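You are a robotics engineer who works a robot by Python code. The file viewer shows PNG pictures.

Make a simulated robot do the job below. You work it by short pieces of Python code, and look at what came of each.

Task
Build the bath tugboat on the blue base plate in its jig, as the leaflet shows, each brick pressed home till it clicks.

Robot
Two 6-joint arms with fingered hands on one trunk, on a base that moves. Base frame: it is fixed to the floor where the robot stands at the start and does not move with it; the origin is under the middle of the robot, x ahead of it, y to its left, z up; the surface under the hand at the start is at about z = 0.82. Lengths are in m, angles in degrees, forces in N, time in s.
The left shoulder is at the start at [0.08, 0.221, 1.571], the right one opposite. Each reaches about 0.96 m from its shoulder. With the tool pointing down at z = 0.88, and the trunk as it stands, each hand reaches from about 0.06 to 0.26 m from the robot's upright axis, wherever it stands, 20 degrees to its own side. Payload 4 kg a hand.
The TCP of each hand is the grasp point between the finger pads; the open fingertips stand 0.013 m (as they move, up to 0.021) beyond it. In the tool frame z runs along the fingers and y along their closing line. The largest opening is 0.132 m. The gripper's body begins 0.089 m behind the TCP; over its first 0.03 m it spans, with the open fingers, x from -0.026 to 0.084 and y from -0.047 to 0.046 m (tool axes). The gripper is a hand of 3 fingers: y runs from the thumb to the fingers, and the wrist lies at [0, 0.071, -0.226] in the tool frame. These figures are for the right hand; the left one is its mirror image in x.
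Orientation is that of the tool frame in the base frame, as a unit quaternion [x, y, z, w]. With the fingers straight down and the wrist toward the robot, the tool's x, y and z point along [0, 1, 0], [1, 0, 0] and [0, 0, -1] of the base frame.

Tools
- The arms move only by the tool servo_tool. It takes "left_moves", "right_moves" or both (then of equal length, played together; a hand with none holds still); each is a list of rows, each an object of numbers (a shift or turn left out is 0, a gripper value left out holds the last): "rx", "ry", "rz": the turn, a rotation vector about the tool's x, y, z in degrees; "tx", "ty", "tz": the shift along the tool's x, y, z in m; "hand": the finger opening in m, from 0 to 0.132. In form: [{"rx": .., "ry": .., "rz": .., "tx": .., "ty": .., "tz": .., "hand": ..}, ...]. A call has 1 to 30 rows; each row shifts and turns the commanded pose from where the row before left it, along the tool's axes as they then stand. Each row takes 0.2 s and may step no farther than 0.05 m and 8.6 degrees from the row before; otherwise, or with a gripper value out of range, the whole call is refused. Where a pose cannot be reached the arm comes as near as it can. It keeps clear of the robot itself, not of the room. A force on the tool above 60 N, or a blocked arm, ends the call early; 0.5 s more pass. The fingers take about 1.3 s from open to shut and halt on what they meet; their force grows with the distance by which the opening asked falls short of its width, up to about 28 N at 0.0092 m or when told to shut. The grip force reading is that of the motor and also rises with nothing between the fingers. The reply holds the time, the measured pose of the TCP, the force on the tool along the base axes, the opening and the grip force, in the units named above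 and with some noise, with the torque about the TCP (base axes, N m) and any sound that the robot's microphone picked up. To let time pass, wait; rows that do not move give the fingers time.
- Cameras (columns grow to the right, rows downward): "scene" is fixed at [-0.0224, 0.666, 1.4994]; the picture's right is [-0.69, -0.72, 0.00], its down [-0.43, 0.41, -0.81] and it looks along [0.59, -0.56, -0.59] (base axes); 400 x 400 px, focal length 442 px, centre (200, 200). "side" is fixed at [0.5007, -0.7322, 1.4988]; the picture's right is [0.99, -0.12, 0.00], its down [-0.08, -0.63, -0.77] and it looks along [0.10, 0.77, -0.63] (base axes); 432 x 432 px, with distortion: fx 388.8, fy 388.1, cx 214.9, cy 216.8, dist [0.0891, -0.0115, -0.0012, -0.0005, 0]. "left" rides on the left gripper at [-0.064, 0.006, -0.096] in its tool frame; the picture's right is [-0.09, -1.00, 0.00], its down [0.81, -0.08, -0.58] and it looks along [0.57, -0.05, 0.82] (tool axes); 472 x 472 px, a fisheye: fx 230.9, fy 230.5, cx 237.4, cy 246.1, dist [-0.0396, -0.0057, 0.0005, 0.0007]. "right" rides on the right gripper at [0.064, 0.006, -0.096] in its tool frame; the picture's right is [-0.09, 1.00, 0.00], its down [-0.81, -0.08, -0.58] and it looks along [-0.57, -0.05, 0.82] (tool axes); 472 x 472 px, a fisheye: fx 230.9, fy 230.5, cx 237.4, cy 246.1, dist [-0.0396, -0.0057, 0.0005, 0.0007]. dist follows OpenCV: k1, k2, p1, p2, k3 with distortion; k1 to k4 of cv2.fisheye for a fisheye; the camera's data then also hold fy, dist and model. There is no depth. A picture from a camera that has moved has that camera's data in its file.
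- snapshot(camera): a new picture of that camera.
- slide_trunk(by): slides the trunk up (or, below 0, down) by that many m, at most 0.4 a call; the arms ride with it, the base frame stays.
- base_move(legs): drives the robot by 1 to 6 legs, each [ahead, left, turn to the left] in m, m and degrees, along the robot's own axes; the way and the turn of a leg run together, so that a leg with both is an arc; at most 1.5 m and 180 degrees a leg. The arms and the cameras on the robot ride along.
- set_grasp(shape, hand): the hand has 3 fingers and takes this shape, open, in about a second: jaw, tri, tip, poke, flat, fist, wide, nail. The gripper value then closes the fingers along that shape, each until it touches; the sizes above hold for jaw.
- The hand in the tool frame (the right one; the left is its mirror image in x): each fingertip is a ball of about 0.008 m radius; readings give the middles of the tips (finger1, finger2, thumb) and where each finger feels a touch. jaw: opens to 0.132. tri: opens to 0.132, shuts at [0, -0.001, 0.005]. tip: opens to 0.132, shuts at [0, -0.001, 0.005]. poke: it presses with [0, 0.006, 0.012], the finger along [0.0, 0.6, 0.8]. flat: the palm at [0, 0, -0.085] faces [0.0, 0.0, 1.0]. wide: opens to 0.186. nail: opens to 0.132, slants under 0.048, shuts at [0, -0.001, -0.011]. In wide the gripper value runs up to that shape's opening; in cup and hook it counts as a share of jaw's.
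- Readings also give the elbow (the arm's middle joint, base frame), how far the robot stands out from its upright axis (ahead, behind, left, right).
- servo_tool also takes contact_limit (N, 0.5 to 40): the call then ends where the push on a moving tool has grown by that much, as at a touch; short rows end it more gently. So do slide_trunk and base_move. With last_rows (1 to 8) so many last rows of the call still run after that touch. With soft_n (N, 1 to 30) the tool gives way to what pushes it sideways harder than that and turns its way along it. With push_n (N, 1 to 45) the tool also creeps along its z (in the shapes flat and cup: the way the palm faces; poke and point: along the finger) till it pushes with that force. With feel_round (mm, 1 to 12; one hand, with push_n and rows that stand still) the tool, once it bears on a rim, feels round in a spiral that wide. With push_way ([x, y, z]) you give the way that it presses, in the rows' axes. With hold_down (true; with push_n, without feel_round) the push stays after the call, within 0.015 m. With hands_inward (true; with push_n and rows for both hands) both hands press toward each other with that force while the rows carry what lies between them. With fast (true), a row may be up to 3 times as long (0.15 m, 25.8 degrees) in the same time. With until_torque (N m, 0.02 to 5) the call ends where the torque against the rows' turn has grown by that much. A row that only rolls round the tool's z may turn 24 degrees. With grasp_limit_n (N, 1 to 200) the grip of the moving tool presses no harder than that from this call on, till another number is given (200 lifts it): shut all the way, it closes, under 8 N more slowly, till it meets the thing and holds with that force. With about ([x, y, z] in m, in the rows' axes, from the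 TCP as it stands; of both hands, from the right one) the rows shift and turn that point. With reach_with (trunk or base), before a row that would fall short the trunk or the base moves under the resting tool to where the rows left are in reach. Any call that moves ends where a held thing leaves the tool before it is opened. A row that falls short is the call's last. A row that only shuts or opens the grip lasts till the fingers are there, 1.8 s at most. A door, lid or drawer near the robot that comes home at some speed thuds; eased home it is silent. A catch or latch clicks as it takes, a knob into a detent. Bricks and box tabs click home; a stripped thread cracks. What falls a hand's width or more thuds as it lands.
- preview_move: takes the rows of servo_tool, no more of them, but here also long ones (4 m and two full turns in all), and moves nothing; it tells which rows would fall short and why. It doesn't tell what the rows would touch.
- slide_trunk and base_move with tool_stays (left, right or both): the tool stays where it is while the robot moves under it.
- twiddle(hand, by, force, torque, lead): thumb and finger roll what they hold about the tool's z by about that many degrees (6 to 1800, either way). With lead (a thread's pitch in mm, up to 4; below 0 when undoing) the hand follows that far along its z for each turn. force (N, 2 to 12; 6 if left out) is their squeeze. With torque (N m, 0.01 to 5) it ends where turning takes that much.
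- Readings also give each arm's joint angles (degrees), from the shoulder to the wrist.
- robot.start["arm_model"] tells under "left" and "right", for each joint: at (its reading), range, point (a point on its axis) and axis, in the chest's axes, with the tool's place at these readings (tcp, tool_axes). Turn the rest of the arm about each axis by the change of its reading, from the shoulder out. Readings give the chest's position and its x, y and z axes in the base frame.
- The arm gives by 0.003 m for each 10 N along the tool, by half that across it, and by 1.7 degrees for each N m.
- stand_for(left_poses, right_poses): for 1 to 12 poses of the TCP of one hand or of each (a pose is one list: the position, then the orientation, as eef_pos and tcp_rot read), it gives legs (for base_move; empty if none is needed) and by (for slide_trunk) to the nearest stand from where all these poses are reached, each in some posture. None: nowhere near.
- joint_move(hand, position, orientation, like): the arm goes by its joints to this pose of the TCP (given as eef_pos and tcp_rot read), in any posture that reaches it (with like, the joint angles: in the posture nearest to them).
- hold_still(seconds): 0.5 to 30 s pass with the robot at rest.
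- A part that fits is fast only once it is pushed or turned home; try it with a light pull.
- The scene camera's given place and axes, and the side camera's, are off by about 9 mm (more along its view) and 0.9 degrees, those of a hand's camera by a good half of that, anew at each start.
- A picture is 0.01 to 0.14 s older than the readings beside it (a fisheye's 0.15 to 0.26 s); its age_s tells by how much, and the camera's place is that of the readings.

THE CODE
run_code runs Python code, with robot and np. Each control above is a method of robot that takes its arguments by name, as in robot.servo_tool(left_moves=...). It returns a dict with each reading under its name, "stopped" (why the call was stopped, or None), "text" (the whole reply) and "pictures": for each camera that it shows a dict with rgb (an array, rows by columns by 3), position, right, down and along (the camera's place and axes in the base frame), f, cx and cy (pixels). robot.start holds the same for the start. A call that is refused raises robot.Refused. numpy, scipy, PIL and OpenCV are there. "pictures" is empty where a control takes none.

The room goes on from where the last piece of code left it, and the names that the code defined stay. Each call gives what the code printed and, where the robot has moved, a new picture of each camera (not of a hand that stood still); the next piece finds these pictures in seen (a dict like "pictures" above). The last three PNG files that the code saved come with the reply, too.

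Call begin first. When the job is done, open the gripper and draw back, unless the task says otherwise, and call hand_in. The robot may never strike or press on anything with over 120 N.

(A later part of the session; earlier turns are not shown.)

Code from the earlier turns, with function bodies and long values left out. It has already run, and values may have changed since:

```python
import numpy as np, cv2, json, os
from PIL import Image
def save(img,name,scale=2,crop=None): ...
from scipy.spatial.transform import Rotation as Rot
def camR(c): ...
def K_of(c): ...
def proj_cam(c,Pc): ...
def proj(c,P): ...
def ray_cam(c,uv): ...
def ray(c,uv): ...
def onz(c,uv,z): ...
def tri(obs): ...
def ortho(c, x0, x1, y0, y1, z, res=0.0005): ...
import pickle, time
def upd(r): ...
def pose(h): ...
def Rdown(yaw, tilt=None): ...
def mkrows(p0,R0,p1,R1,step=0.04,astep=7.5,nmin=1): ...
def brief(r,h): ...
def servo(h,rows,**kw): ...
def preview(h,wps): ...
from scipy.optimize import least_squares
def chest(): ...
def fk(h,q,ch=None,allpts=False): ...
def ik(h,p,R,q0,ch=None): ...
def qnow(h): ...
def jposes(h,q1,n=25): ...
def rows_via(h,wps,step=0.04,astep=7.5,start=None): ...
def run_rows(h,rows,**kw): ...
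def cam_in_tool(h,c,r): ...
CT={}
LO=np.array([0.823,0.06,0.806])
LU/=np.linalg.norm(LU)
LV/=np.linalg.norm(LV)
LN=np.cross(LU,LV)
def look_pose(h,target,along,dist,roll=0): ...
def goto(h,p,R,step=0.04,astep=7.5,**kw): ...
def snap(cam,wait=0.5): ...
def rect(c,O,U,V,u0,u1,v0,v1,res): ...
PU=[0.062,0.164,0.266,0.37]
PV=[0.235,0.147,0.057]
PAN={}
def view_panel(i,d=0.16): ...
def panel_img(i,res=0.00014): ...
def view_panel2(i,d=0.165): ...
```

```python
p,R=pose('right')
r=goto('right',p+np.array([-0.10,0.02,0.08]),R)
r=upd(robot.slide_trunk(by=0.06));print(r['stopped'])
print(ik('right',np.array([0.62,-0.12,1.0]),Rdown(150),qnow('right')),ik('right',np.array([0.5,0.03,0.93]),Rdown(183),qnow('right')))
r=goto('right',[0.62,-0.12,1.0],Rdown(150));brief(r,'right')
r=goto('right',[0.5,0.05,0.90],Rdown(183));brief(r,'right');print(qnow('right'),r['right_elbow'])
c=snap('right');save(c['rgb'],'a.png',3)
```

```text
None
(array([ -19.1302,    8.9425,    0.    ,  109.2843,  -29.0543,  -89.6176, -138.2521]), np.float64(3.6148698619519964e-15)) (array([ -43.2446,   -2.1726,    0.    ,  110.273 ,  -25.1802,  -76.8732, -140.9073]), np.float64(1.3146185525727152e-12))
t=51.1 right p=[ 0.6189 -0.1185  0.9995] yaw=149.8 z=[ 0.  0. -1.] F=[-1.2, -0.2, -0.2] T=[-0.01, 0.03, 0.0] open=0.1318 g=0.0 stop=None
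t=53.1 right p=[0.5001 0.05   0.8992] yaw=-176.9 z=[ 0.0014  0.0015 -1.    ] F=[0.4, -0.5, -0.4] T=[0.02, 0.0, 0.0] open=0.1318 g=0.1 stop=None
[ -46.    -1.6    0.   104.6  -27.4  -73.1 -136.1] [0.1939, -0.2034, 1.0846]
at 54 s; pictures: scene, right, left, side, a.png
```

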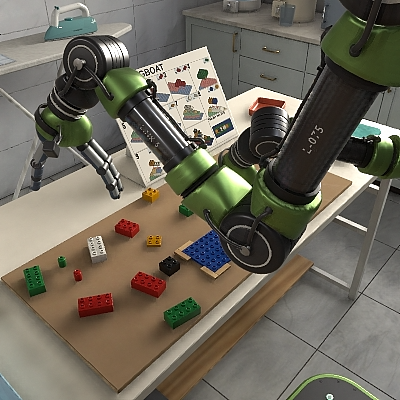

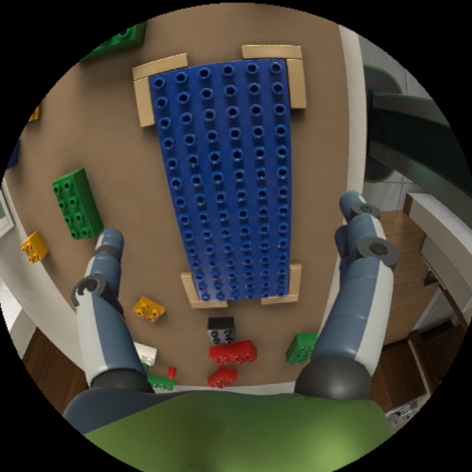

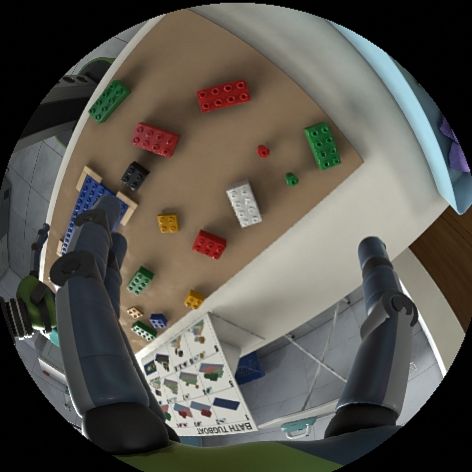

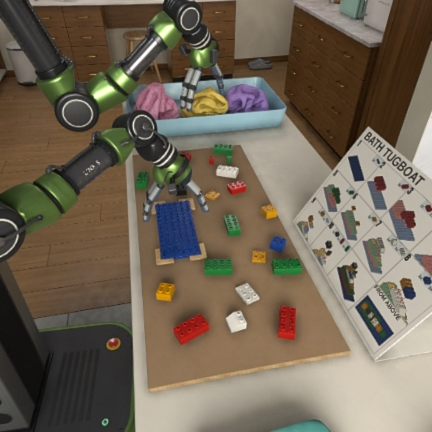

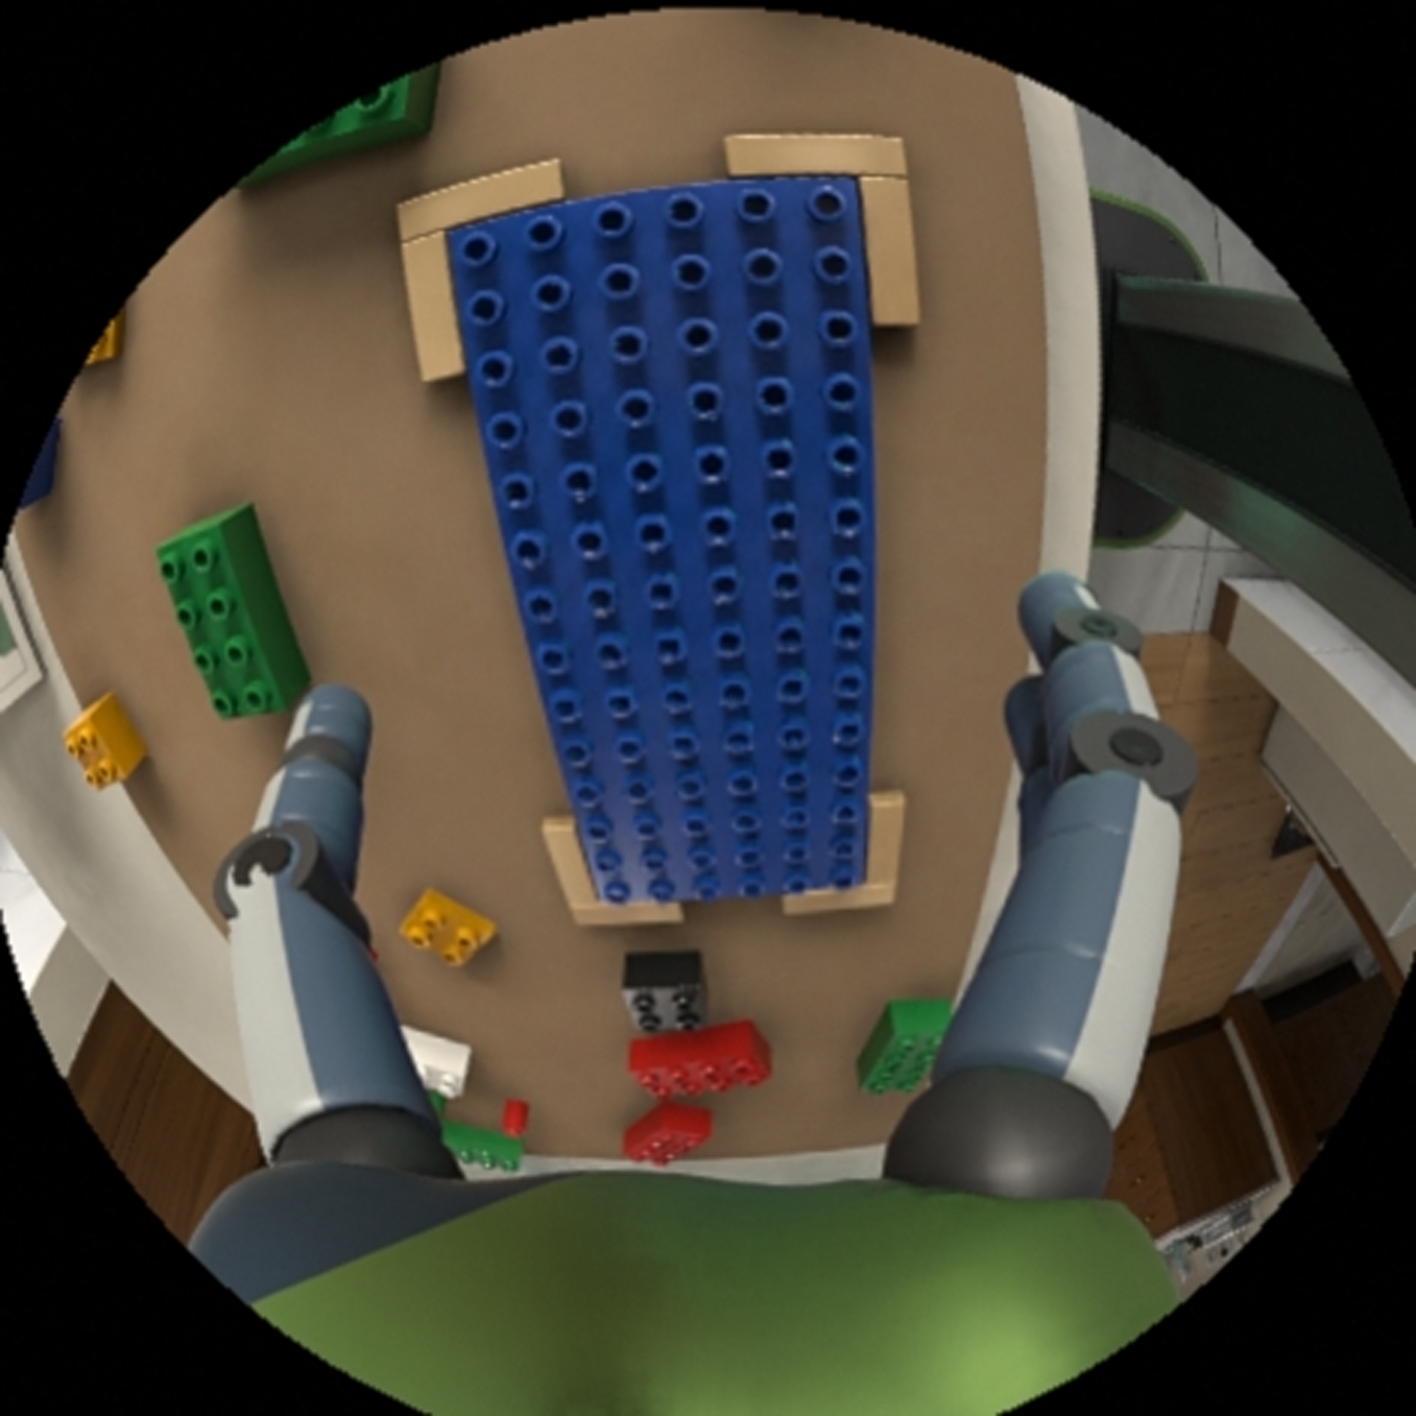

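```python
for k in range(6):
    c=snap('right',0);r=c['r'];print(r['time'],r['right_eef_pos'],r['right_tcp_rot'],c['position'],c['along'],c['age_s'])
def msnap(h,n=3,wait=0.5):
    cs=[snap(h,wait)]+[snap(h,0) for k in range(n-1)]
    c=dict(cs[0]);c['rgb']=np.round(np.mean([x['rgb'].astype(float) for x in cs],0)).astype(np.uint8)
    c['position']=np.mean([x['position'] for x in cs],0)
    Rm=Rot.from_matrix([camR(x) for x in cs]).mean().as_matrix();c['right'],c['down'],c['along']=Rm.T
    if h in('left','right'):
        c['tp']=np.mean([x['r'][h+'_eef_pos'] for x in cs],0)
        c['tR']=Rot.from_quat([x['r'][h+'_tcp_rot'] for x in cs]).mean().as_matrix()
    c['h']=h
    return c
def Rt(yaw,rx=0,ry=0): return Rdown(yaw)@Rot.from_euler('xy',[rx,ry],degrees=True).as_matrix()
CALR=[([0.5,0.05,0.90],Rt(183)),([0.5,0.10,0.87],Rt(183)),([0.5,0.04,0.90],Rt(183,0,20)),([0.5,0.10,0.90],Rt(183,0,-20)),([0.49,0.08,0.91],Rt(175,-18,0)),([0.52,0.08,0.91],Rt(165,18,0)),([0.53,0.08,0.88],Rt(140)),([0.54,0.05,0.88],Rt(115)),([0.52,0.05,0.91],Rt(120,-15,15))]
q=qnow('right')
for p,R in CALR:
    q,e=ik('right',np.array(p),R,q);print(np.round(q),round(e,4))
```

```text
53.6 [0.5004, 0.05, 0.8997] [0.726, -0.688, 0.003, -0.001] [ 0.4974 -0.0148  0.9952] [ 0.0261  0.5726 -0.8194] 0.191
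53.6 [0.5004, 0.05, 0.8997] [0.726, -0.688, 0.003, -0.001] [ 0.4974 -0.0148  0.9952] [ 0.0261  0.5726 -0.8194] 0.191
53.6 [0.5004, 0.05, 0.8997] [0.726, -0.688, 0.003, -0.001] [ 0.4974 -0.0148  0.9952] [ 0.0261  0.5726 -0.8194] 0.191
53.6 [0.5004, 0.05, 0.8997] [0.726, -0.688, 0.003, -0.001] [ 0.4974 -0.0148  0.9952] [ 0.0261  0.5726 -0.8194] 0.191
53.6 [0.5004, 0.05, 0.8997] [0.726, -0.688, 0.003, -0.001] [ 0.4974 -0.0148  0.9952] [ 0.0261  0.5726 -0.8194] 0.191
53.6 [0.5004, 0.05, 0.8997] [0.726, -0.688, 0.003, -0.001] [ 0.4974 -0.0148  0.9952] [ 0.0261  0.5726 -0.8194] 0.191
[ -46.   -1.    0.  104.  -27.  -73. -136.] 0.0
[ -50.    4.    0.   93.  -30.  -70. -129.] 0.0
[ -52.    6.    0.   93.  -41.  -84. -139.] 0.0
[ -42.   -4.    0.  104.  -14.  -59. -131.] 0.0
[ -43.   10.    0.   94.  -16.  -89. -134.] 0.0
[ -57.    3.    0.   95.  -55.  -79. -107.] 0.0
[-48.  13.   0.  84. -40. -94. -95.] 0.0
[ -44.   15.    0.   80.  -39. -107.  -79.] 0.0
[ -38.   20.    0.   79.  -25. -115.  -93.] 0.0011
at 54 s; pictures: none, as the robot has not moved
```

```python
cs=[]
for k in range(6):
    c=snap('right',0.5);cs.append(c);r=c['r'];print(r['time'],r['right_eef_pos'],r['right_tcp_rot'],c['position'],c['along'],c['age_s'],r['right_joint angles'])
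print(np.std(cs[0]['rgb'].astype(float)-cs[1]['rgb']))
def msnap(h,n=3,wait=0.5):
    cs=[snap(h,wait if k==0 else 0.5) for k in range(n)]
    c=dict(cs[-1]);c['rgb']=np.round(np.mean([x['rgb'].astype(float) for x in cs],0)).astype(np.uint8)
    c['position']=np.mean([x['position'] for x in cs],0)
    Rm=Rot.from_matrix([camR(x) for x in cs]).mean().as_matrix();c['right'],c['down'],c['along']=Rm.T
    if h in('left','right'):
        c['tp']=np.mean([x['r'][h+'_eef_pos'] for x in cs],0)
        c['tR']=Rot.from_quat([x['r'][h+'_tcp_rot'] for x in cs]).mean().as_matrix()
    c['h']=h
    return c
CALR[-1]=([0.54,0.05,0.90],Rt(130,-10,15))
CR=[]
t0=time.time()
for p,R in CALR:
    r=goto('right',p,R);assert not r['stopped']
    CR.append(msnap('right',4));print(CR[-1]['tp']-p,np.degrees(Rot.from_matrix(CR[-1]['tR']@R.T).as_rotvec()))
print(time.time()-t0)
Image.fromarray(np.vstack([np.hstack([c['rgb'] for c in CR[i:i+3]]) for i in (0,3,6)])).save('a.png')
```

```text
54.1 [0.5012, 0.0478, 0.9001] [0.726, -0.688, 0.002, -0.002] [ 0.4975 -0.0148  0.9952] [ 0.0262  0.5727 -0.8193] 0.168 [-46.0, -1.5, 0.0, 104.5, -27.5, -73.2, -136.1]
54.6 [0.5012, 0.0478, 0.9001] [0.726, -0.688, 0.002, -0.002] [ 0.4975 -0.0148  0.9952] [ 0.0262  0.5727 -0.8193] 0.178 [-46.0, -1.5, 0.0, 104.5, -27.5, -73.2, -136.1]
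55.1 [0.5012, 0.0478, 0.9001] [0.726, -0.688, 0.002, -0.002] [ 0.4975 -0.0148  0.9952] [ 0.0262  0.5726 -0.8193] 0.188 [-46.0, -1.5, 0.0, 104.5, -27.5, -73.2, -136.1]
55.6 [0.5012, 0.0478, 0.9001] [0.726, -0.688, 0.002, -0.002] [ 0.4975 -0.0148  0.9952] [ 0.0262  0.5726 -0.8193] 0.164 [-46.0, -1.5, 0.0, 104.5, -27.5, -73.2, -136.1]
56.1 [0.5012, 0.0478, 0.9001] [0.726, -0.688, 0.002, -0.002] [ 0.4975 -0.0148  0.9952] [ 0.0262  0.5726 -0.8193] 0.174 [-46.0, -1.5, 0.0, 104.5, -27.5, -73.2, -136.1]
56.6 [0.5012, 0.0478, 0.9001] [0.726, -0.688, 0.002, -0.002] [ 0.4975 -0.0148  0.9952] [ 0.0262  0.5726 -0.8193] 0.184 [-46.0, -1.5, 0.0, 104.5, -27.5, -73.2, -136.1]
1.5558191465728939
[ 0.001   0.0022 -0.0023] [-0.032  -0.325   0.0788]
[-0.0019 -0.0009 -0.0001] [-0.3377  0.5179 -0.0832]
[ 0.0013 -0.0007 -0.0001] [ 0.1106  0.1904 -0.0696]
[-0.0005  0.0004  0.0014] [ 0.1309 -0.2638 -0.0847]
[ 0.0004 -0.0008 -0.0032] [-0.0255  0.0254  0.0377]
[-0.0012  0.0009  0.0028] [0.111  0.0147 0.288 ]
[ 0.0014  0.0004 -0.0005] [-0.1592 -0.2006 -0.0977]
[-0.0003  0.0001 -0.0006] [0.     0.     0.2658]
[-0.0005  0.      0.0003] [-0.0482  0.0602 -0.3727]
80.55913186073303
at 87 s; pictures: scene, right, side, a.png
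```

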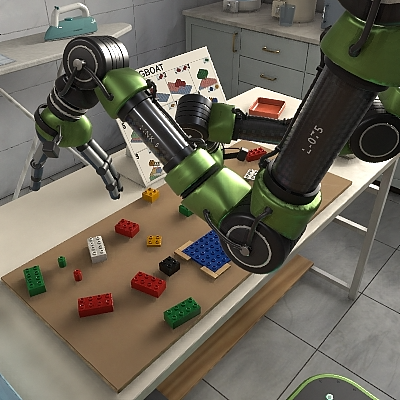

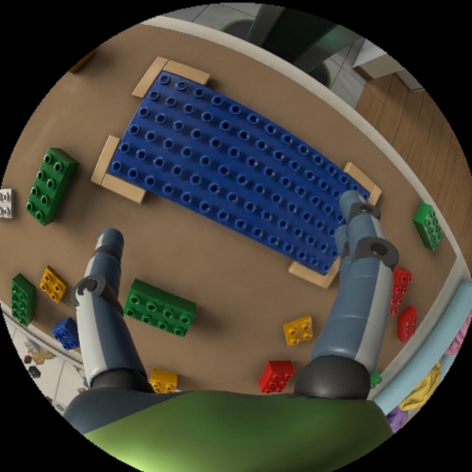

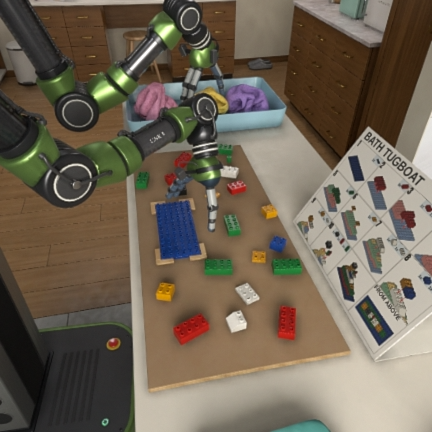

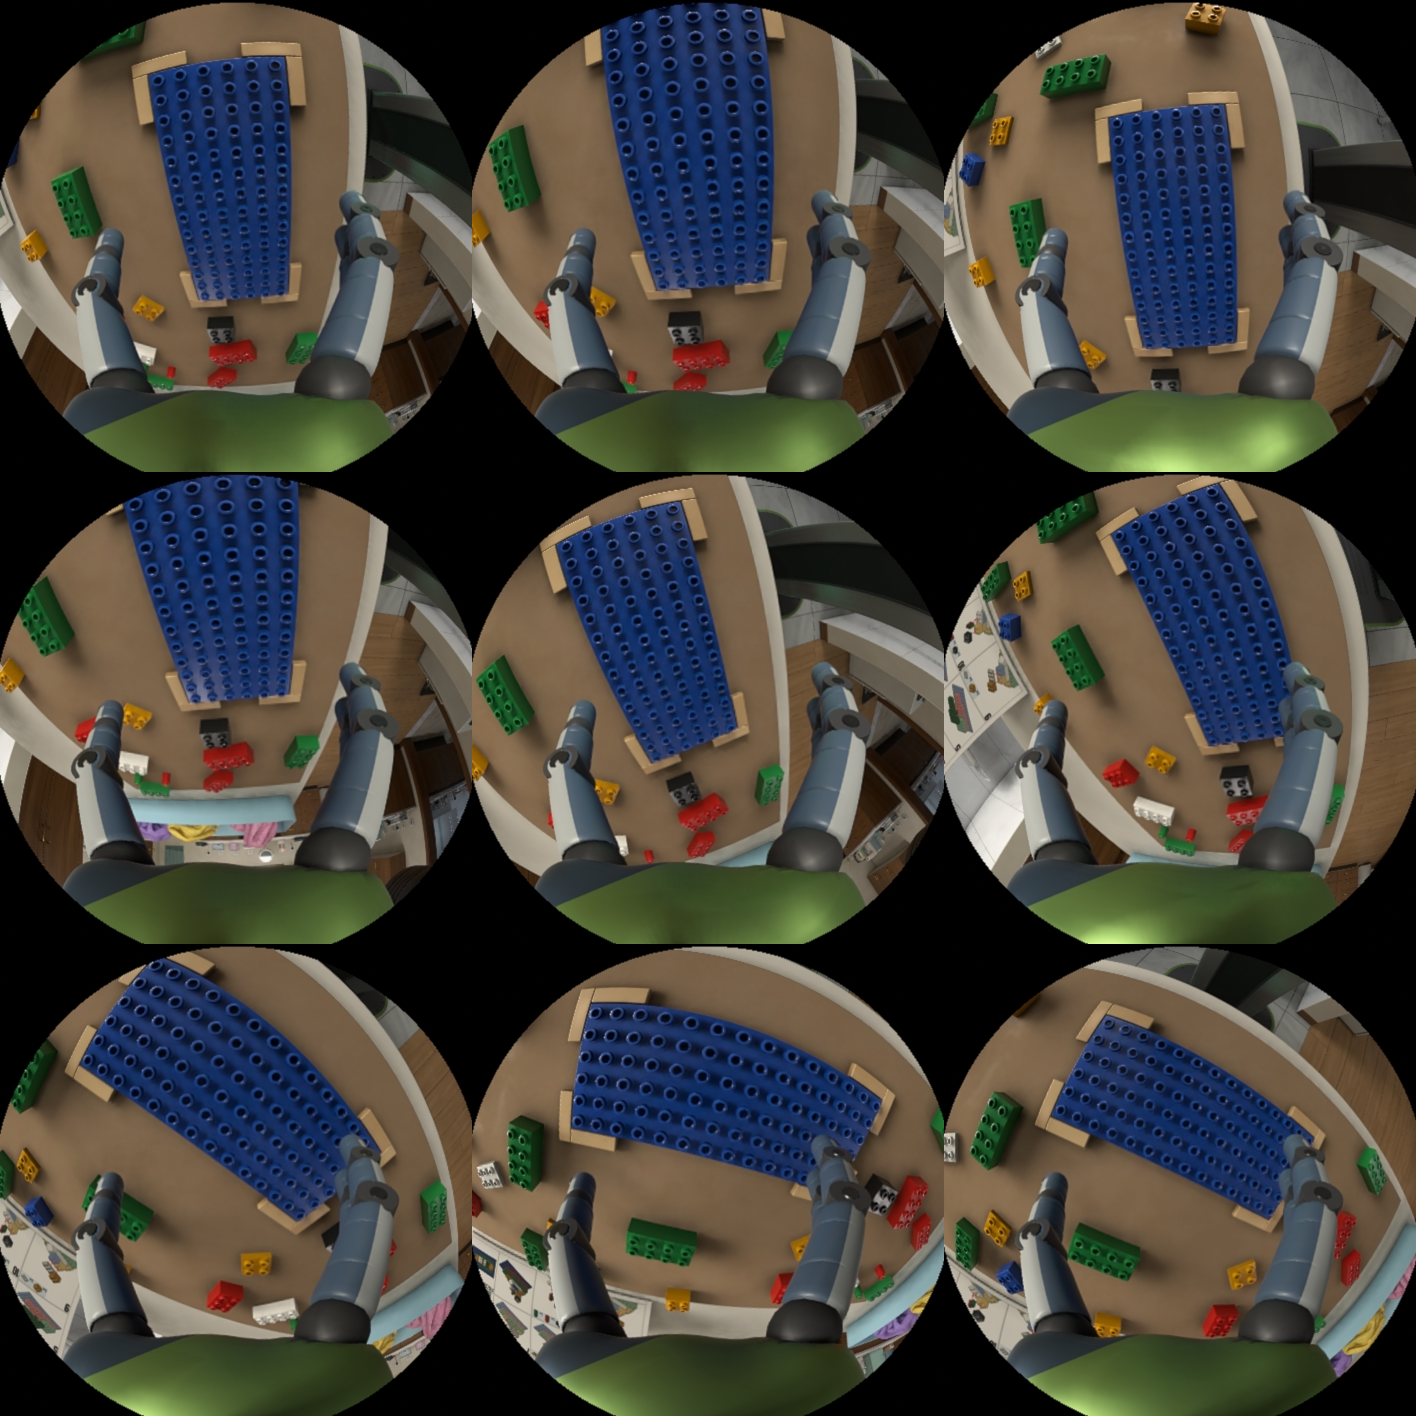

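```python
allc=CR+[c for i in PAN for c in PAN[i][:1]]
ps=[];Rs=[]
for c in allc:
    a=cam_in_tool('right',c,c['r']);ps.append(a[0]);Rs.append(a[1])
print(np.mean(ps,0),np.std(ps,0));Rm=Rot.from_matrix(Rs).mean().as_matrix();print(Rm)
CT['right']=(np.array([0.064,0.006,-0.096]),Rm)
M=np.diag([-1,1,1.]);CT['left']=(np.array([-0.064,0.006,-0.096]),M@Rm@np.diag([-1,1,1.]));print(CT['left'])
def bright(im,g=0.6): return (255*(im/255.)**g).astype(np.uint8)
Image.fromarray(bright(np.vstack([ortho(CR[k],0.435,0.565,-0.07,0.19,0.819,0.0002) for k in (1,7)]))).save('a.png')
for k in (0,1,7): print(CR[k]['position'])
```

```text
[ 0.0639  0.0064 -0.0972] [0.0009 0.0009 0.0008]
[[-0.0924 -0.815  -0.5721]
 [ 0.9957 -0.076  -0.0526]
 [-0.0006 -0.5745  0.8185]]
(array([-0.064,  0.006, -0.096]), array([[-0.0924,  0.815 ,  0.5721],
       [-0.9957, -0.076 , -0.0526],
       [ 0.0006, -0.5745,  0.8185]]))
[ 0.4962 -0.0113  0.9964]
[0.497  0.0367 0.9672]
[0.4791 0.0291 0.977 ]
at 87 s; pictures: a.png
```

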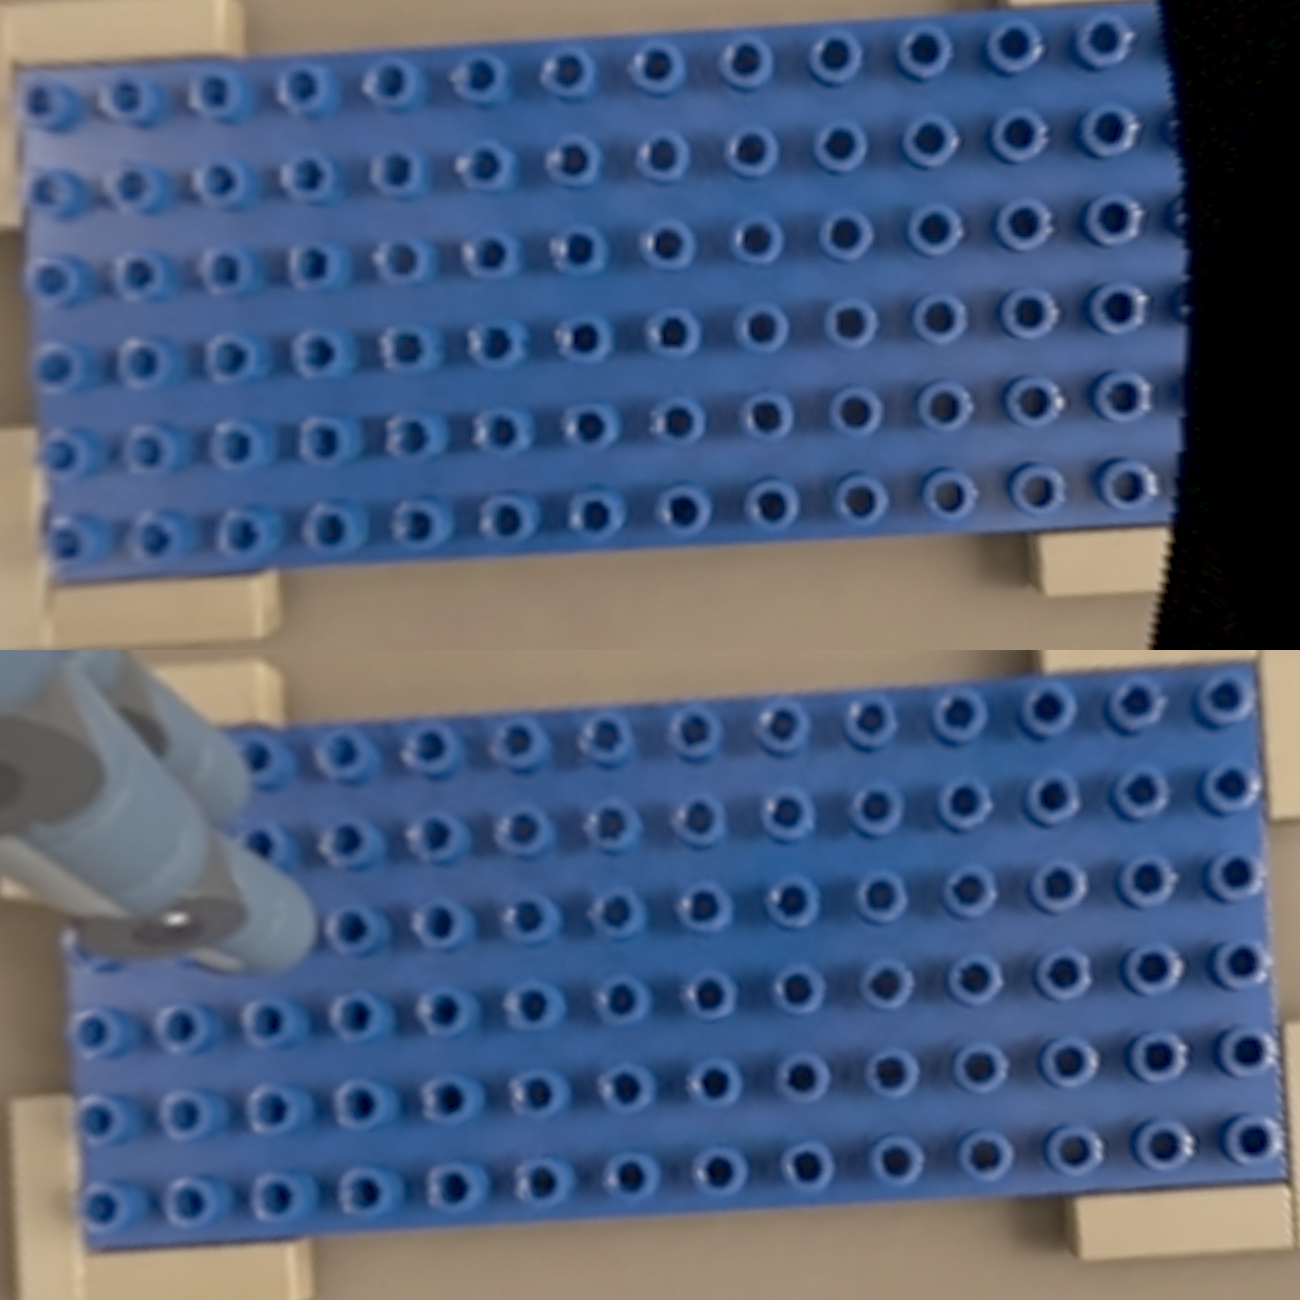

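```python
def ring_kernel(res,ri=0.0029,ro=0.0047):
    n=int(ro/res)+3;yy,xx=np.mgrid[-n:n+1,-n:n+1]*res;r=np.hypot(xx,yy)
    s=lambda t:1/(1+np.exp(-t/(0.00025)))
    inner=s(ri-r);ann=s(ro-r)-inner
    return (ann/ann.sum()-inner/inner.sum()).astype(np.float32)
def subpix(Sx,iy,ix):
    def o(a,b,c):
        d=a-2*b+c;return 0 if d==0 else 0.5*(a-c)/d
    return iy+o(Sx[iy-1,ix],Sx[iy,ix],Sx[iy+1,ix]),ix+o(Sx[iy,ix-1],Sx[iy,ix],Sx[iy,ix+1])
def plate_pts(pp,pitch=0.016):
    # pp: x,y,z(stud top),yaw ; index i along -Y, j along +X
    a=np.radians(pp[3]);ej=np.array([np.cos(a),np.sin(a),0]);ei=np.array([np.sin(a),-np.cos(a),0])
    I,J=np.meshgrid(np.arange(14),np.arange(6),indexing='ij')
    return np.array(pp[:3])+((I.ravel()-6.5)*pitch)[:,None]*ei+((J.ravel()-2.5)*pitch)[:,None]*ej
def chan_blue(im):
    im=im.astype(np.float32);return np.log(np.maximum(im[...,2]-0.8*im[...,0],0)+15)
def find_studs(c,P,chan=chan_blue,search=0.005,res=0.00025,thr=0.15,ri=0.0029,ro=0.0047):
    K=ring_kernel(res,ri,ro);n=K.shape[0]//2;m=int(search/res);out=[]
    g=np.arange(-(n+m),n+m+1)*res;X,Y=np.meshgrid(g,g,indexing='ij');D=np.stack([X.ravel(),Y.ravel(),0*X.ravel()],1)
    img=chan(c['rgb'])
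    for k,p in enumerate(P):
        uv=proj(c,p+D)
        if np.hypot(*(proj(c,p)[0]-[236,236]))>220: continue
        uv=uv.reshape(X.shape+(2,)).astype(np.float32)
        pat=cv2.remap(img,uv[...,0],uv[...,1],cv2.INTER_CUBIC)
        Sx=cv2.matchTemplate(pat,K,cv2.TM_CCORR)
        iy,ix=np.unravel_index(Sx.argmax(),Sx.shape)
        if min(iy,ix)<1 or max(iy,ix)>2*m-1 or Sx[iy,ix]<thr: continue
        fy,fx=subpix(Sx,iy,ix);q=p+np.array([(fy-m)*res,(fx-m)*res,0])
        out.append((k,proj(c,q)[0],Sx[iy,ix],q))
    return out
for k,c in enumerate(CR):
    best=None
    # coarse search of the grid by correlation
    for z in (0.828,0.833,0.838):
        im=chan_blue(ortho(c,0.42,0.58,-0.08,0.2,z,0.0005));Sx=cv2.filter2D(im,-1,ring_kernel(0.0005))
        for dx in np.arange(-0.008,0.008,0.001):
            for dy in np.arange(-0.008,0.008,0.001):
                P=plate_pts([0.497+dx,0.058+dy,z,3.2]);s=Sx[np.round((0.58-P[:,0])/0.0005).astype(int),np.round((0.2-P[:,1])/0.0005).astype(int)].mean()
                if best is None or s>best[0]:best=(s,[0.497+dx,0.058+dy,z,3.2])
    c['pp0']=best[1];c['studs']=find_studs(c,plate_pts(best[1]));print(k,np.round(best[0],3),np.round(best[1],4),len(c['studs']))
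def draw_pts(c,uvs,scale=3,col=(255,255,0),im=None):
    if im is None: im=cv2.resize(bright(c['rgb'],0.7),None,fx=scale,fy=scale,interpolation=cv2.INTER_CUBIC)
    for uv in uvs: cv2.circle(im,(int(round((uv[0]+.5)*scale-.5)),int(round((uv[1]+.5)*scale-.5))),2,col,-1)
    return im
Image.fromarray(np.hstack([draw_pts(CR[k],[s[1] for s in CR[k]['studs']],2) for k in (0,7)])).save('a.png')
```

```text
0 0.241 [0.489 0.061 0.833 3.2  ] 51
1 0.342 [0.49  0.061 0.833 3.2  ] 56
2 0.256 [0.49  0.057 0.833 3.2  ] 64
3 0.245 [0.504 0.065 0.833 3.2  ] 49
4 0.298 [0.502 0.061 0.833 3.2  ] 78
5 0.278 [0.492 0.057 0.838 3.2  ] 62
6 0.34 [0.489 0.054 0.833 3.2  ] 64
7 0.382 [0.502 0.055 0.833 3.2  ] 77
8 0.333 [0.501 0.053 0.833 3.2  ] 77
at 87 s; pictures: a.png
```

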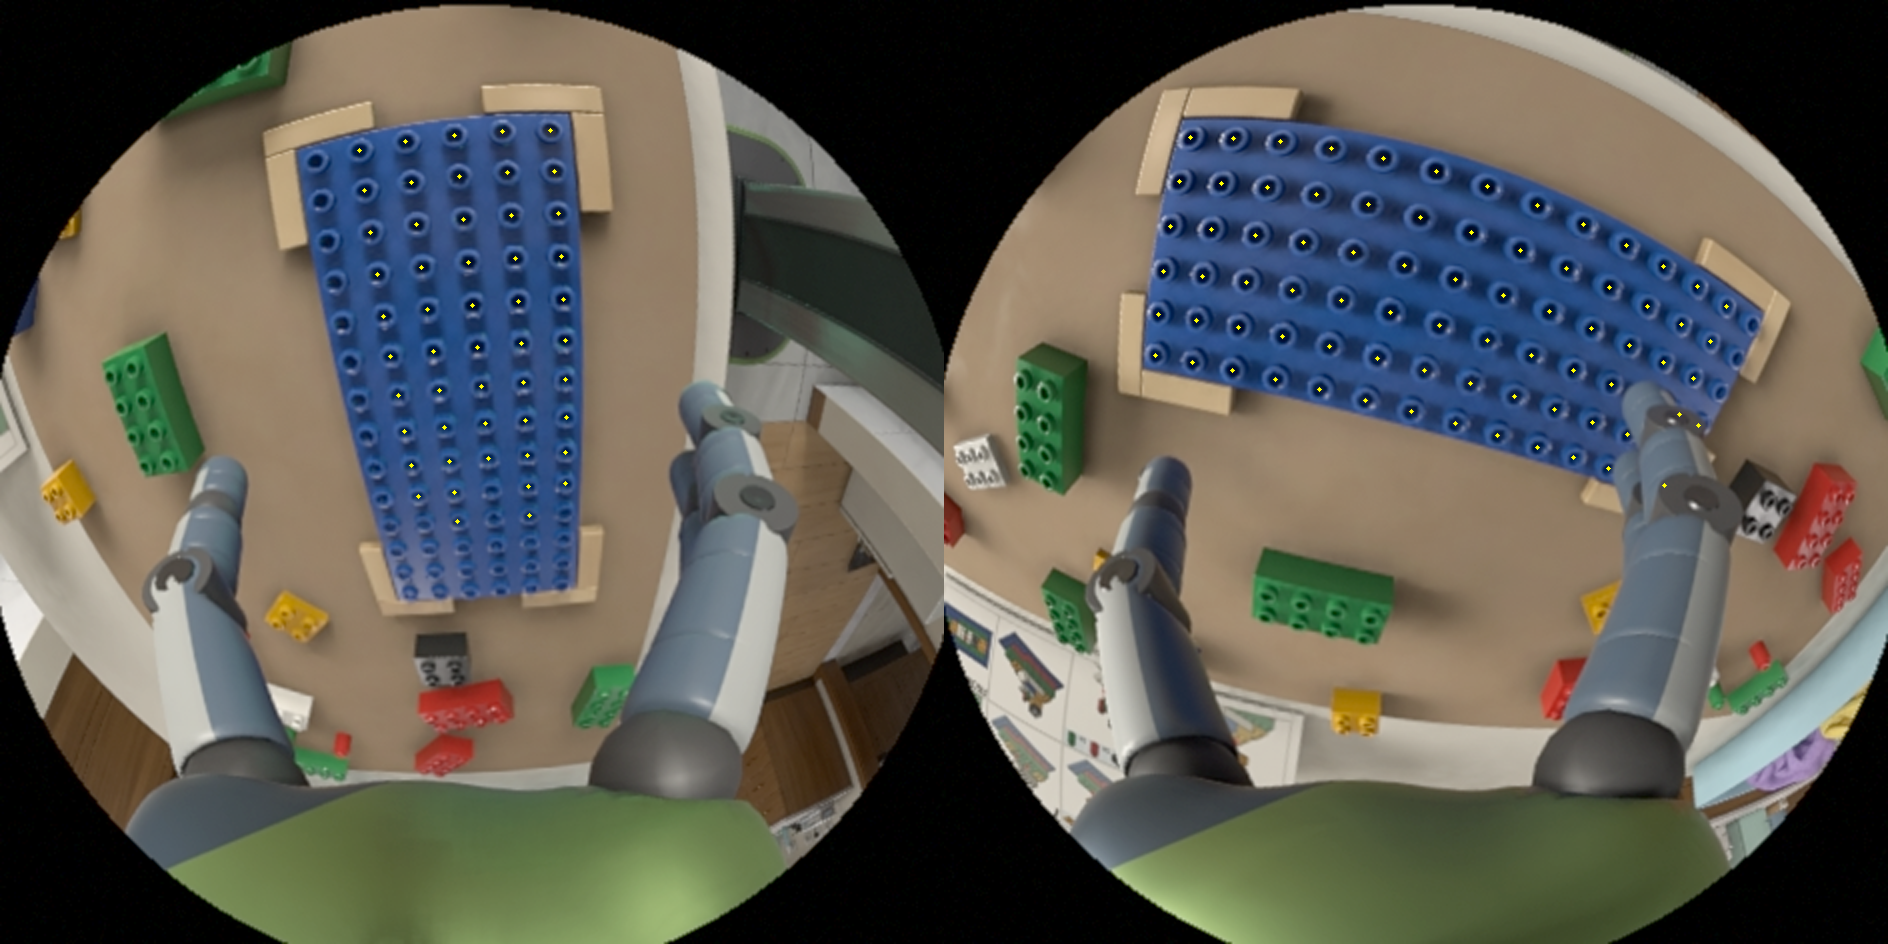

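```python
def coarse(c,x0,y0,zs=(0.828,0.833,0.838),rng=0.007):
    best=None
    for z in zs:
        im=chan_blue(ortho(c,0.42,0.58,-0.08,0.2,z,0.0005));Sx=cv2.filter2D(im,-1,ring_kernel(0.0005))
        for dx in np.arange(-rng,rng,0.001):
            for dy in np.arange(-rng,rng,0.001):
                P=plate_pts([x0+dx,y0+dy,z,3.2]);s=Sx[np.round((0.58-P[:,0])/0.0005).astype(int),np.round((0.2-P[:,1])/0.0005).astype(int)].mean()
                if best is None or s>best[0]:best=(s,[x0+dx,y0+dy,z,3.2])
    return best
for k,c in enumerate(CR):
    b=coarse(c,0.504,0.058);c['studs']=find_studs(c,plate_pts(b[1]),thr=0.25);print(k,np.round(b[0],3),np.round(b[1],4),len(c['studs']))
def corr(c,x):
    # x: camera-frame translation (3) and rotvec (3)
    d=dict(c);R=camR(c);d['position']=c['position']+R@x[:3];Rn=R@Rot.from_rotvec(x[3:6]).as_matrix();d['right'],d['down'],d['along']=Rn.T
    return d
def resid(x,CS,pitch=None):
    P=plate_pts(x[6:10],pitch or x[10]);out=[]
    for c in CS:
        ks=[s[0] for s in c['studs']];uv=np.array([s[1] for s in c['studs']])
        out.append((proj(corr(c,x),P[ks])-uv).ravel())
    return np.concatenate(out)
for pitch in (None,0.016):
    s=least_squares(resid,np.r_[np.zeros(6),0.504,0.058,0.833,3.2,0.016],args=(CR,pitch),loss='soft_l1',f_scale=0.3,x_scale=[1e-3]*3+[1e-2]*3+[1e-3]*3+[.5,1e-4])
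    print(s.x[:3]*1000,np.degrees(s.x[3:6]),s.x[6:10],s.x[10]*1000,np.median(np.abs(s.fun)),np.sqrt(np.mean(s.fun**2)))
    if pitch is None: xfree=s.x
for c in CR:
    e=resid(s.x,[c],0.016).reshape(-1,2);print(np.median(e,0),np.median(np.abs(e),0))
```

```text
0 0.276 [0.505 0.062 0.833 3.2  ] 47
1 0.395 [0.506 0.062 0.833 3.2  ] 58
2 0.296 [0.506 0.058 0.833 3.2  ] 58
3 0.212 [0.504 0.064 0.838 3.2  ] 40
4 0.298 [0.502 0.061 0.833 3.2  ] 64
5 0.31 [0.508 0.058 0.838 3.2  ] 61
6 0.395 [0.506 0.055 0.833 3.2  ] 73
7 0.382 [0.502 0.055 0.833 3.2  ] 71
8 0.333 [0.501 0.053 0.833 3.2  ] 71
[  7.3319   1.7449 -10.4949] [-0.6585  0.158   0.1289] [0.4975 0.0594 0.843  3.2832] 16.067902887214377 0.3043709361917877 1.0633918211687392
[  7.2946   1.5826 -10.2513] [-0.6831  0.1546  0.119 ] [0.4975 0.0592 0.8434 3.2886] 16.0 0.32391932633514386 1.0688633667107132
[-1.0048 -0.0304] [1.0048 0.1106]
[ 0.9059 -0.3189] [0.9059 0.3189]
[0.2234 0.1057] [0.2234 0.1503]
[-1.2577  0.5961] [1.2577 0.6018]
[-0.696 -0.193] [0.7725 0.2162]
[ 0.0367 -0.002 ] [0.1243 0.0838]
[0.7538 0.0181] [0.7538 0.0854]
[-2.9624  0.0073] [2.9624 0.1352]
[ 0.3666 -0.0501] [0.3666 0.1216]
at 87 s; pictures: none, as the robot has not moved
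```

```python
PP0=[0.503,0.059,0.835,3.28]
def pnp(c,pp,pitch=0.016):
    P=plate_pts(pp,pitch);ks=[s[0] for s in c['studs']];uv=np.array([s[1] for s in c['studs']])
    s=least_squares(lambda x:(proj(corr(c,x),P[ks])-uv).ravel(),np.zeros(6),loss='soft_l1',f_scale=0.2,x_scale=[1e-3]*3+[1e-2]*3)
    return s
for c in CR:
    s=pnp(c,PP0);d=corr(c,s.x)
    print('camframe',np.round(s.x[:3]*1000,1),np.round(np.degrees(s.x[3:]),2),'world',np.round((d['position']-c['position'])*1000,1),'res',np.round(np.median(np.abs(s.fun)),3))
```

```text
camframe [-0.4 -4.4 -3.4] [-1.03  0.59  0.36] world [ 0.2 -5.6  0.3] res 0.084
camframe [ 1.3 -3.6 -3.7] [-0.8   0.51  0.33] world [-1.5 -5.   1. ] res 0.098
camframe [ 1.6 -1.3 -1.5] [-0.86  0.35  0.23] world [-1.7 -1.6  1.1] res 0.094
camframe [-0.1 -5.7 -5.3] [-0.96  0.39  0.38] world [-0.2 -7.7 -1.7] res 0.103
camframe [-1.8 -1.8 -5.5] [-0.92  0.46  0.18] world [ 1.9 -5.   2.9] res 0.079
camframe [ 3.3 -2.4 -1.3] [-0.52  0.57  0.45] world [-3.8 -1.4 -1.4] res 0.095
camframe [ 2.6  0.4 -1. ] [-0.46  0.6   0.32] world [-2.   1.6  1. ] res 0.098
camframe [2.4 0.9 0.1] [-0.62  0.33  0.37] world [-0.1  2.6  0.4] res 0.088
camframe [ 2.5  3.  -1.1] [-0.75  0.35  0.26] world [0.9 3.2 2.3] res 0.093
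at 87 s; pictures: none, as the robot has not moved
```

```python
def tool_from_cam(h,c):
    R=camR(c)@CT[h][1].T;return c['position']-R@CT[h][0],R
CMD={}
CMD['right']=tool_from_cam('right',CR[-1])
def cgo(h,p,R,step=0.04,astep=7.5,extra=None,**kw):
    p=np.array(p,float);rows=mkrows(CMD[h][0],CMD[h][1],p,R,step,astep)
    if extra:
        for row in rows: row.update(extra)
    r=run_rows(h,rows,**kw)
    CMD[h]=(p,R)
    return r
CAL2=[([0.54,0.05,0.90],Rt(130,-10,15)),([0.54,0.05,0.88],Rt(115)),([0.53,0.07,0.88],Rt(140)),([0.52,0.08,0.91],Rt(165,18,0)),([0.49,0.08,0.91],Rt(175,-18,0)),([0.5,0.10,0.90],Rt(183,0,-20)),([0.5,0.06,0.90],Rt(183,0,20)),([0.5,0.10,0.88],Rt(183)),([0.5,0.09,0.88],Rt(183)),([0.51,0.09,0.88],Rt(183)),([0.51,0.09,0.90],Rt(183)),([0.5,0.10,0.88],Rt(183))]
CR2=[]
for p,R in CAL2:
    r=cgo('right',p,R);assert not r['stopped']
    c=msnap('right',1);c['cmd']=CMD['right'];CR2.append(c)
    tp,tR=tool_from_cam('right',c);fp,fR=fk('right',c['r']['right_joint angles'])
    print('cam',np.round((tp-p)*1000,1),np.round(np.degrees(Rot.from_matrix(tR@R.T).as_rotvec()),2),'eef',np.round((c['tp']-p)*1000,1),'fk',np.round((fp-p)*1000,1),c['r']['chest position'])
```

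```text
cam [-0.3  1.2 -1.6] [-0.08  0.05  0.1 ] eef [-0.3 -0.3 -0.9] fk [-4.9 -1.4  0.3] [0.0935, -0.0001, 1.461]
cam [0.6 0.9 1.2] [ 0.15 -0.04  0.03] eef [-0.6 -0.3 -0.7] fk [-2.8 -0.4  0.7] [0.0947, 0.0012, 1.4615]
cam [-0.7  0.5  0.2] [0.1  0.19 0.28] eef [-0.2 -0.1 -0.7] fk [-2.7  0.1  1.3] [0.0944, 0.0011, 1.4615]
cam [ 0.5  1.7 -0.9] [ 0.29 -0.01  0.42] eef [ 0.2  0.8 -1.2] fk [-3.1 -0.1  0.7] [0.0941, 0.001, 1.4615]
cam [ 0.3  0.2 -0.2] [ 0.14  0.   -0.04] eef [ 0.5  0.7 -0.2] fk [-2.5 -1.4  1. ] [0.0947, 0.0011, 1.4615]
cam [0.2 0.4 0.3] [ 0.1  -0.14 -0.1 ] eef [ 0.3 -1.7 -0.7] fk [-3.2 -1.6  1. ] [0.0935, 0.0005, 1.4611]
cam [0.9 1.6 0.4] [0.11 0.17 0.04] eef [-0.2  1.  -1.1] fk [-3.8 -1.8  0.4] [0.0936, 0.0005, 1.4608]
cam [-0.9  0.5  0.1] [ 0.05 -0.08 -0.02] eef [0.8 0.1 0.8] fk [-2.7 -0.3  1.5] [0.0943, 0.001, 1.461]
cam [-0.5 -0.  -1.7] [ 0.03 -0.01  0.04] eef [ 0.6  0.3 -2.3] fk [-2.3 -1.2  0.2] [0.0943, 0.001, 1.461]
cam [-0.3  1.8 -0.4] [ 0.07 -0.15 -0.02] eef [ 0.5  0.2 -1.3] fk [-2.5 -0.7  0.1] [0.0944, 0.001, 1.461]
cam [-0.9 -0.2 -1.3] [-0.   -0.07 -0.  ] eef [-0.3 -0.4 -2.1] fk [-2.5 -0.6  0.2] [0.0943, 0.001, 1.461]
cam [-0.3  0.6  0.3] [-0.12 -0.04  0.01] eef [ 0.4  0.  -1.4] fk [-3.3 -1.   0.1] [0.0943, 0.0011, 1.461]
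at 106 s; pictures: scene, right, side
```

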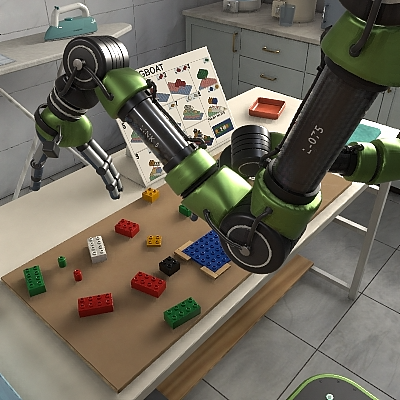

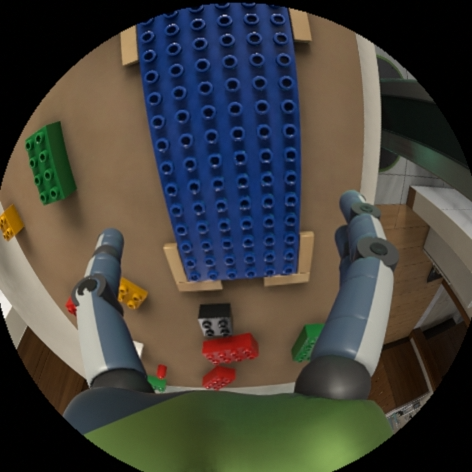

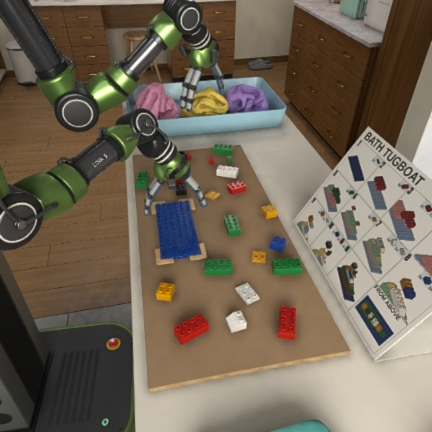

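```python
def with_tool(c,h,p,R,mount=None):
    mt=mount or CT[h];d=dict(c);d['position']=p+R@mt[0];Rn=R@mt[1];d['right'],d['down'],d['along']=Rn.T;return d
x0=np.r_[np.array([1.3,-1.6,-2.5])*1e-3,np.radians([-0.77,0.46,0.32])]
for c in CR2:
    c['studs']=find_studs(corr(c,x0),plate_pts(PP0),thr=0.25,search=0.007)
    s=pnp(c,PP0);c['studs']=find_studs(corr(c,s.x),plate_pts(PP0),thr=0.25,search=0.003)
CC=[with_tool(c,'right',*c['cmd']) for c in CR2]
for name,CS in (('cmd',CC),('cam',CR2),('both',CR+CR2)):
    s=least_squares(resid,np.r_[x0,PP0,0.016],args=(CS,0.016),loss='soft_l1',f_scale=1,x_scale=[1e-3]*3+[1e-2]*3+[1e-3]*3+[.5,1e-4])
    print(name,s.x[:3]*1000,np.degrees(s.x[3:6]),s.x[6:10],s.x[10]*1000,np.median(np.abs(s.fun)),np.sqrt(np.mean(s.fun**2)))
    if name=='cmd': xs=s.x
for c in CC:
    c2=corr(c,xs);s=pnp(c2,xs[6:10]);d=corr(c2,s.x)
    print(len(c['studs']),'world',np.round((d['position']-c2['position'])*1000,1),np.round(np.degrees(camR(c2)@s.x[3:]),2),'res',np.round(np.median(np.abs(s.fun)),3))
```

```text
cmd [ 5.4991  1.7636 -9.0685] [-0.6883  0.5184  0.3246] [0.4983 0.0591 0.8425 3.255 ] 16.0 0.33206218268168186 0.473935010708507
cam [ 4.5155  2.5084 -8.7588] [-0.3391  1.0252 -0.2735] [0.4983 0.0596 0.8425 4.0867] 16.0 0.5021991782157471 0.7013984017173343
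both [ 5.0609  2.2153 -9.3552] [-0.5131  0.7043  0.1484] [0.4982 0.0596 0.8429 3.5334] 16.0 0.5246865596871686 0.8802126353127369
71 world [-0.4  0.3 -0.1] [-0.12  0.04  0.02] res 0.082
72 world [ 0.8 -0.1 -0.2] [ 0.03  0.22 -0.04] res 0.084
67 world [0.7 0.  0.2] [-0.03  0.3   0.23] res 0.13
63 world [ 1.  -0.1 -0.2] [0.24 0.17 0.26] res 0.088
61 world [ 0.  -1.3  0.2] [ 0.35 -0.07 -0.1 ] res 0.081
38 world [-0.1 -1.3 -0.2] [ 0.47 -0.06 -0.13] res 0.1
65 world [ 0.4 -0.5  0.3] [ 0.22  0.25 -0.02] res 0.068
59 world [-0.4  0.   0.6] [ 0.13 -0.07 -0.07] res 0.115
58 world [ 0.5 -0.5 -0.2] [ 0.06  0.09 -0.05] res 0.105
58 world [-0.4 -0.1 -0.3] [ 0.15 -0.14 -0.08] res 0.119
64 world [-0.4 -0.8 -0.8] [ 0.09 -0.15 -0.08] res 0.087
62 world [-0.5 -0.4 -0.1] [ 0.07 -0.11 -0.09] res 0.112
at 106 s; pictures: none, as the robot has not moved
```

```python
MT={}
def mount_from(h,x): return (CT[h][0]+CT[h][1]@x[:3],CT[h][1]@Rot.from_rotvec(x[3:6]).as_matrix())
MT['right']=mount_from('right',xs);print(MT['right'])
PP=xs[6:10].copy()
def toolcam(c,h): return with_tool(c,h,np.zeros(3),np.eye(3),MT[h])
def big(c,scale=3,g=0.7): return cv2.resize(bright(c['rgb'],g),None,fx=scale,fy=scale,interpolation=cv2.INTER_CUBIC)
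def poly(im,uv,scale,col,closed=False):
    pts=np.round(((uv+.5)*scale-.5)*16).astype(np.int32);cv2.polylines(im,[pts],closed,col,1,cv2.LINE_AA,4)
def draw_ball(im,c,p,rad,scale,col):
    d=p-c['position'];d/=np.linalg.norm(d);a=np.cross(d,[1,0.3,0.2]);a/=np.linalg.norm(a);b=np.cross(d,a);t=np.linspace(0,2*np.pi,40)
    poly(im,proj(c,p+rad*(np.cos(t)[:,None]*a+np.sin(t)[:,None]*b)),scale,col)
def tips_img(c,h,scale=3):
    im=big(c,scale)
    for p in c['r'][h+'_fingertips']:
        draw_ball(im,toolcam(c,h),np.array(p),0.008,scale,(255,255,0))
        draw_ball(im,with_tool(c,h,np.zeros(3),np.eye(3)),np.array(p),0.008,scale,(255,0,0))
    return im
a=tips_img(CR2[-1],'right')[450:1000,150:1250]
r=servo('right',[{'hand':0.032}]);c=msnap('right',1);print(c['r']['right_fingertips'],c['r']['right_opening'])
b=tips_img(c,'right')[450:1000,150:1250]
Image.fromarray(np.vstack([a,b])).save('a.png')
```

```text
(array([ 0.0672,  0.0118, -0.1044]), array([[-0.0918, -0.8075, -0.5827],
       [ 0.9957, -0.0811, -0.0446],
       [-0.0112, -0.5843,  0.8115]]))
[[0.0119, 0.0233, 0.0057], [-0.0123, 0.0245, 0.0046], [-0.0006, -0.0247, 0.0045]] 0.0313
at 109 s; pictures: scene, right, side, a.png
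```

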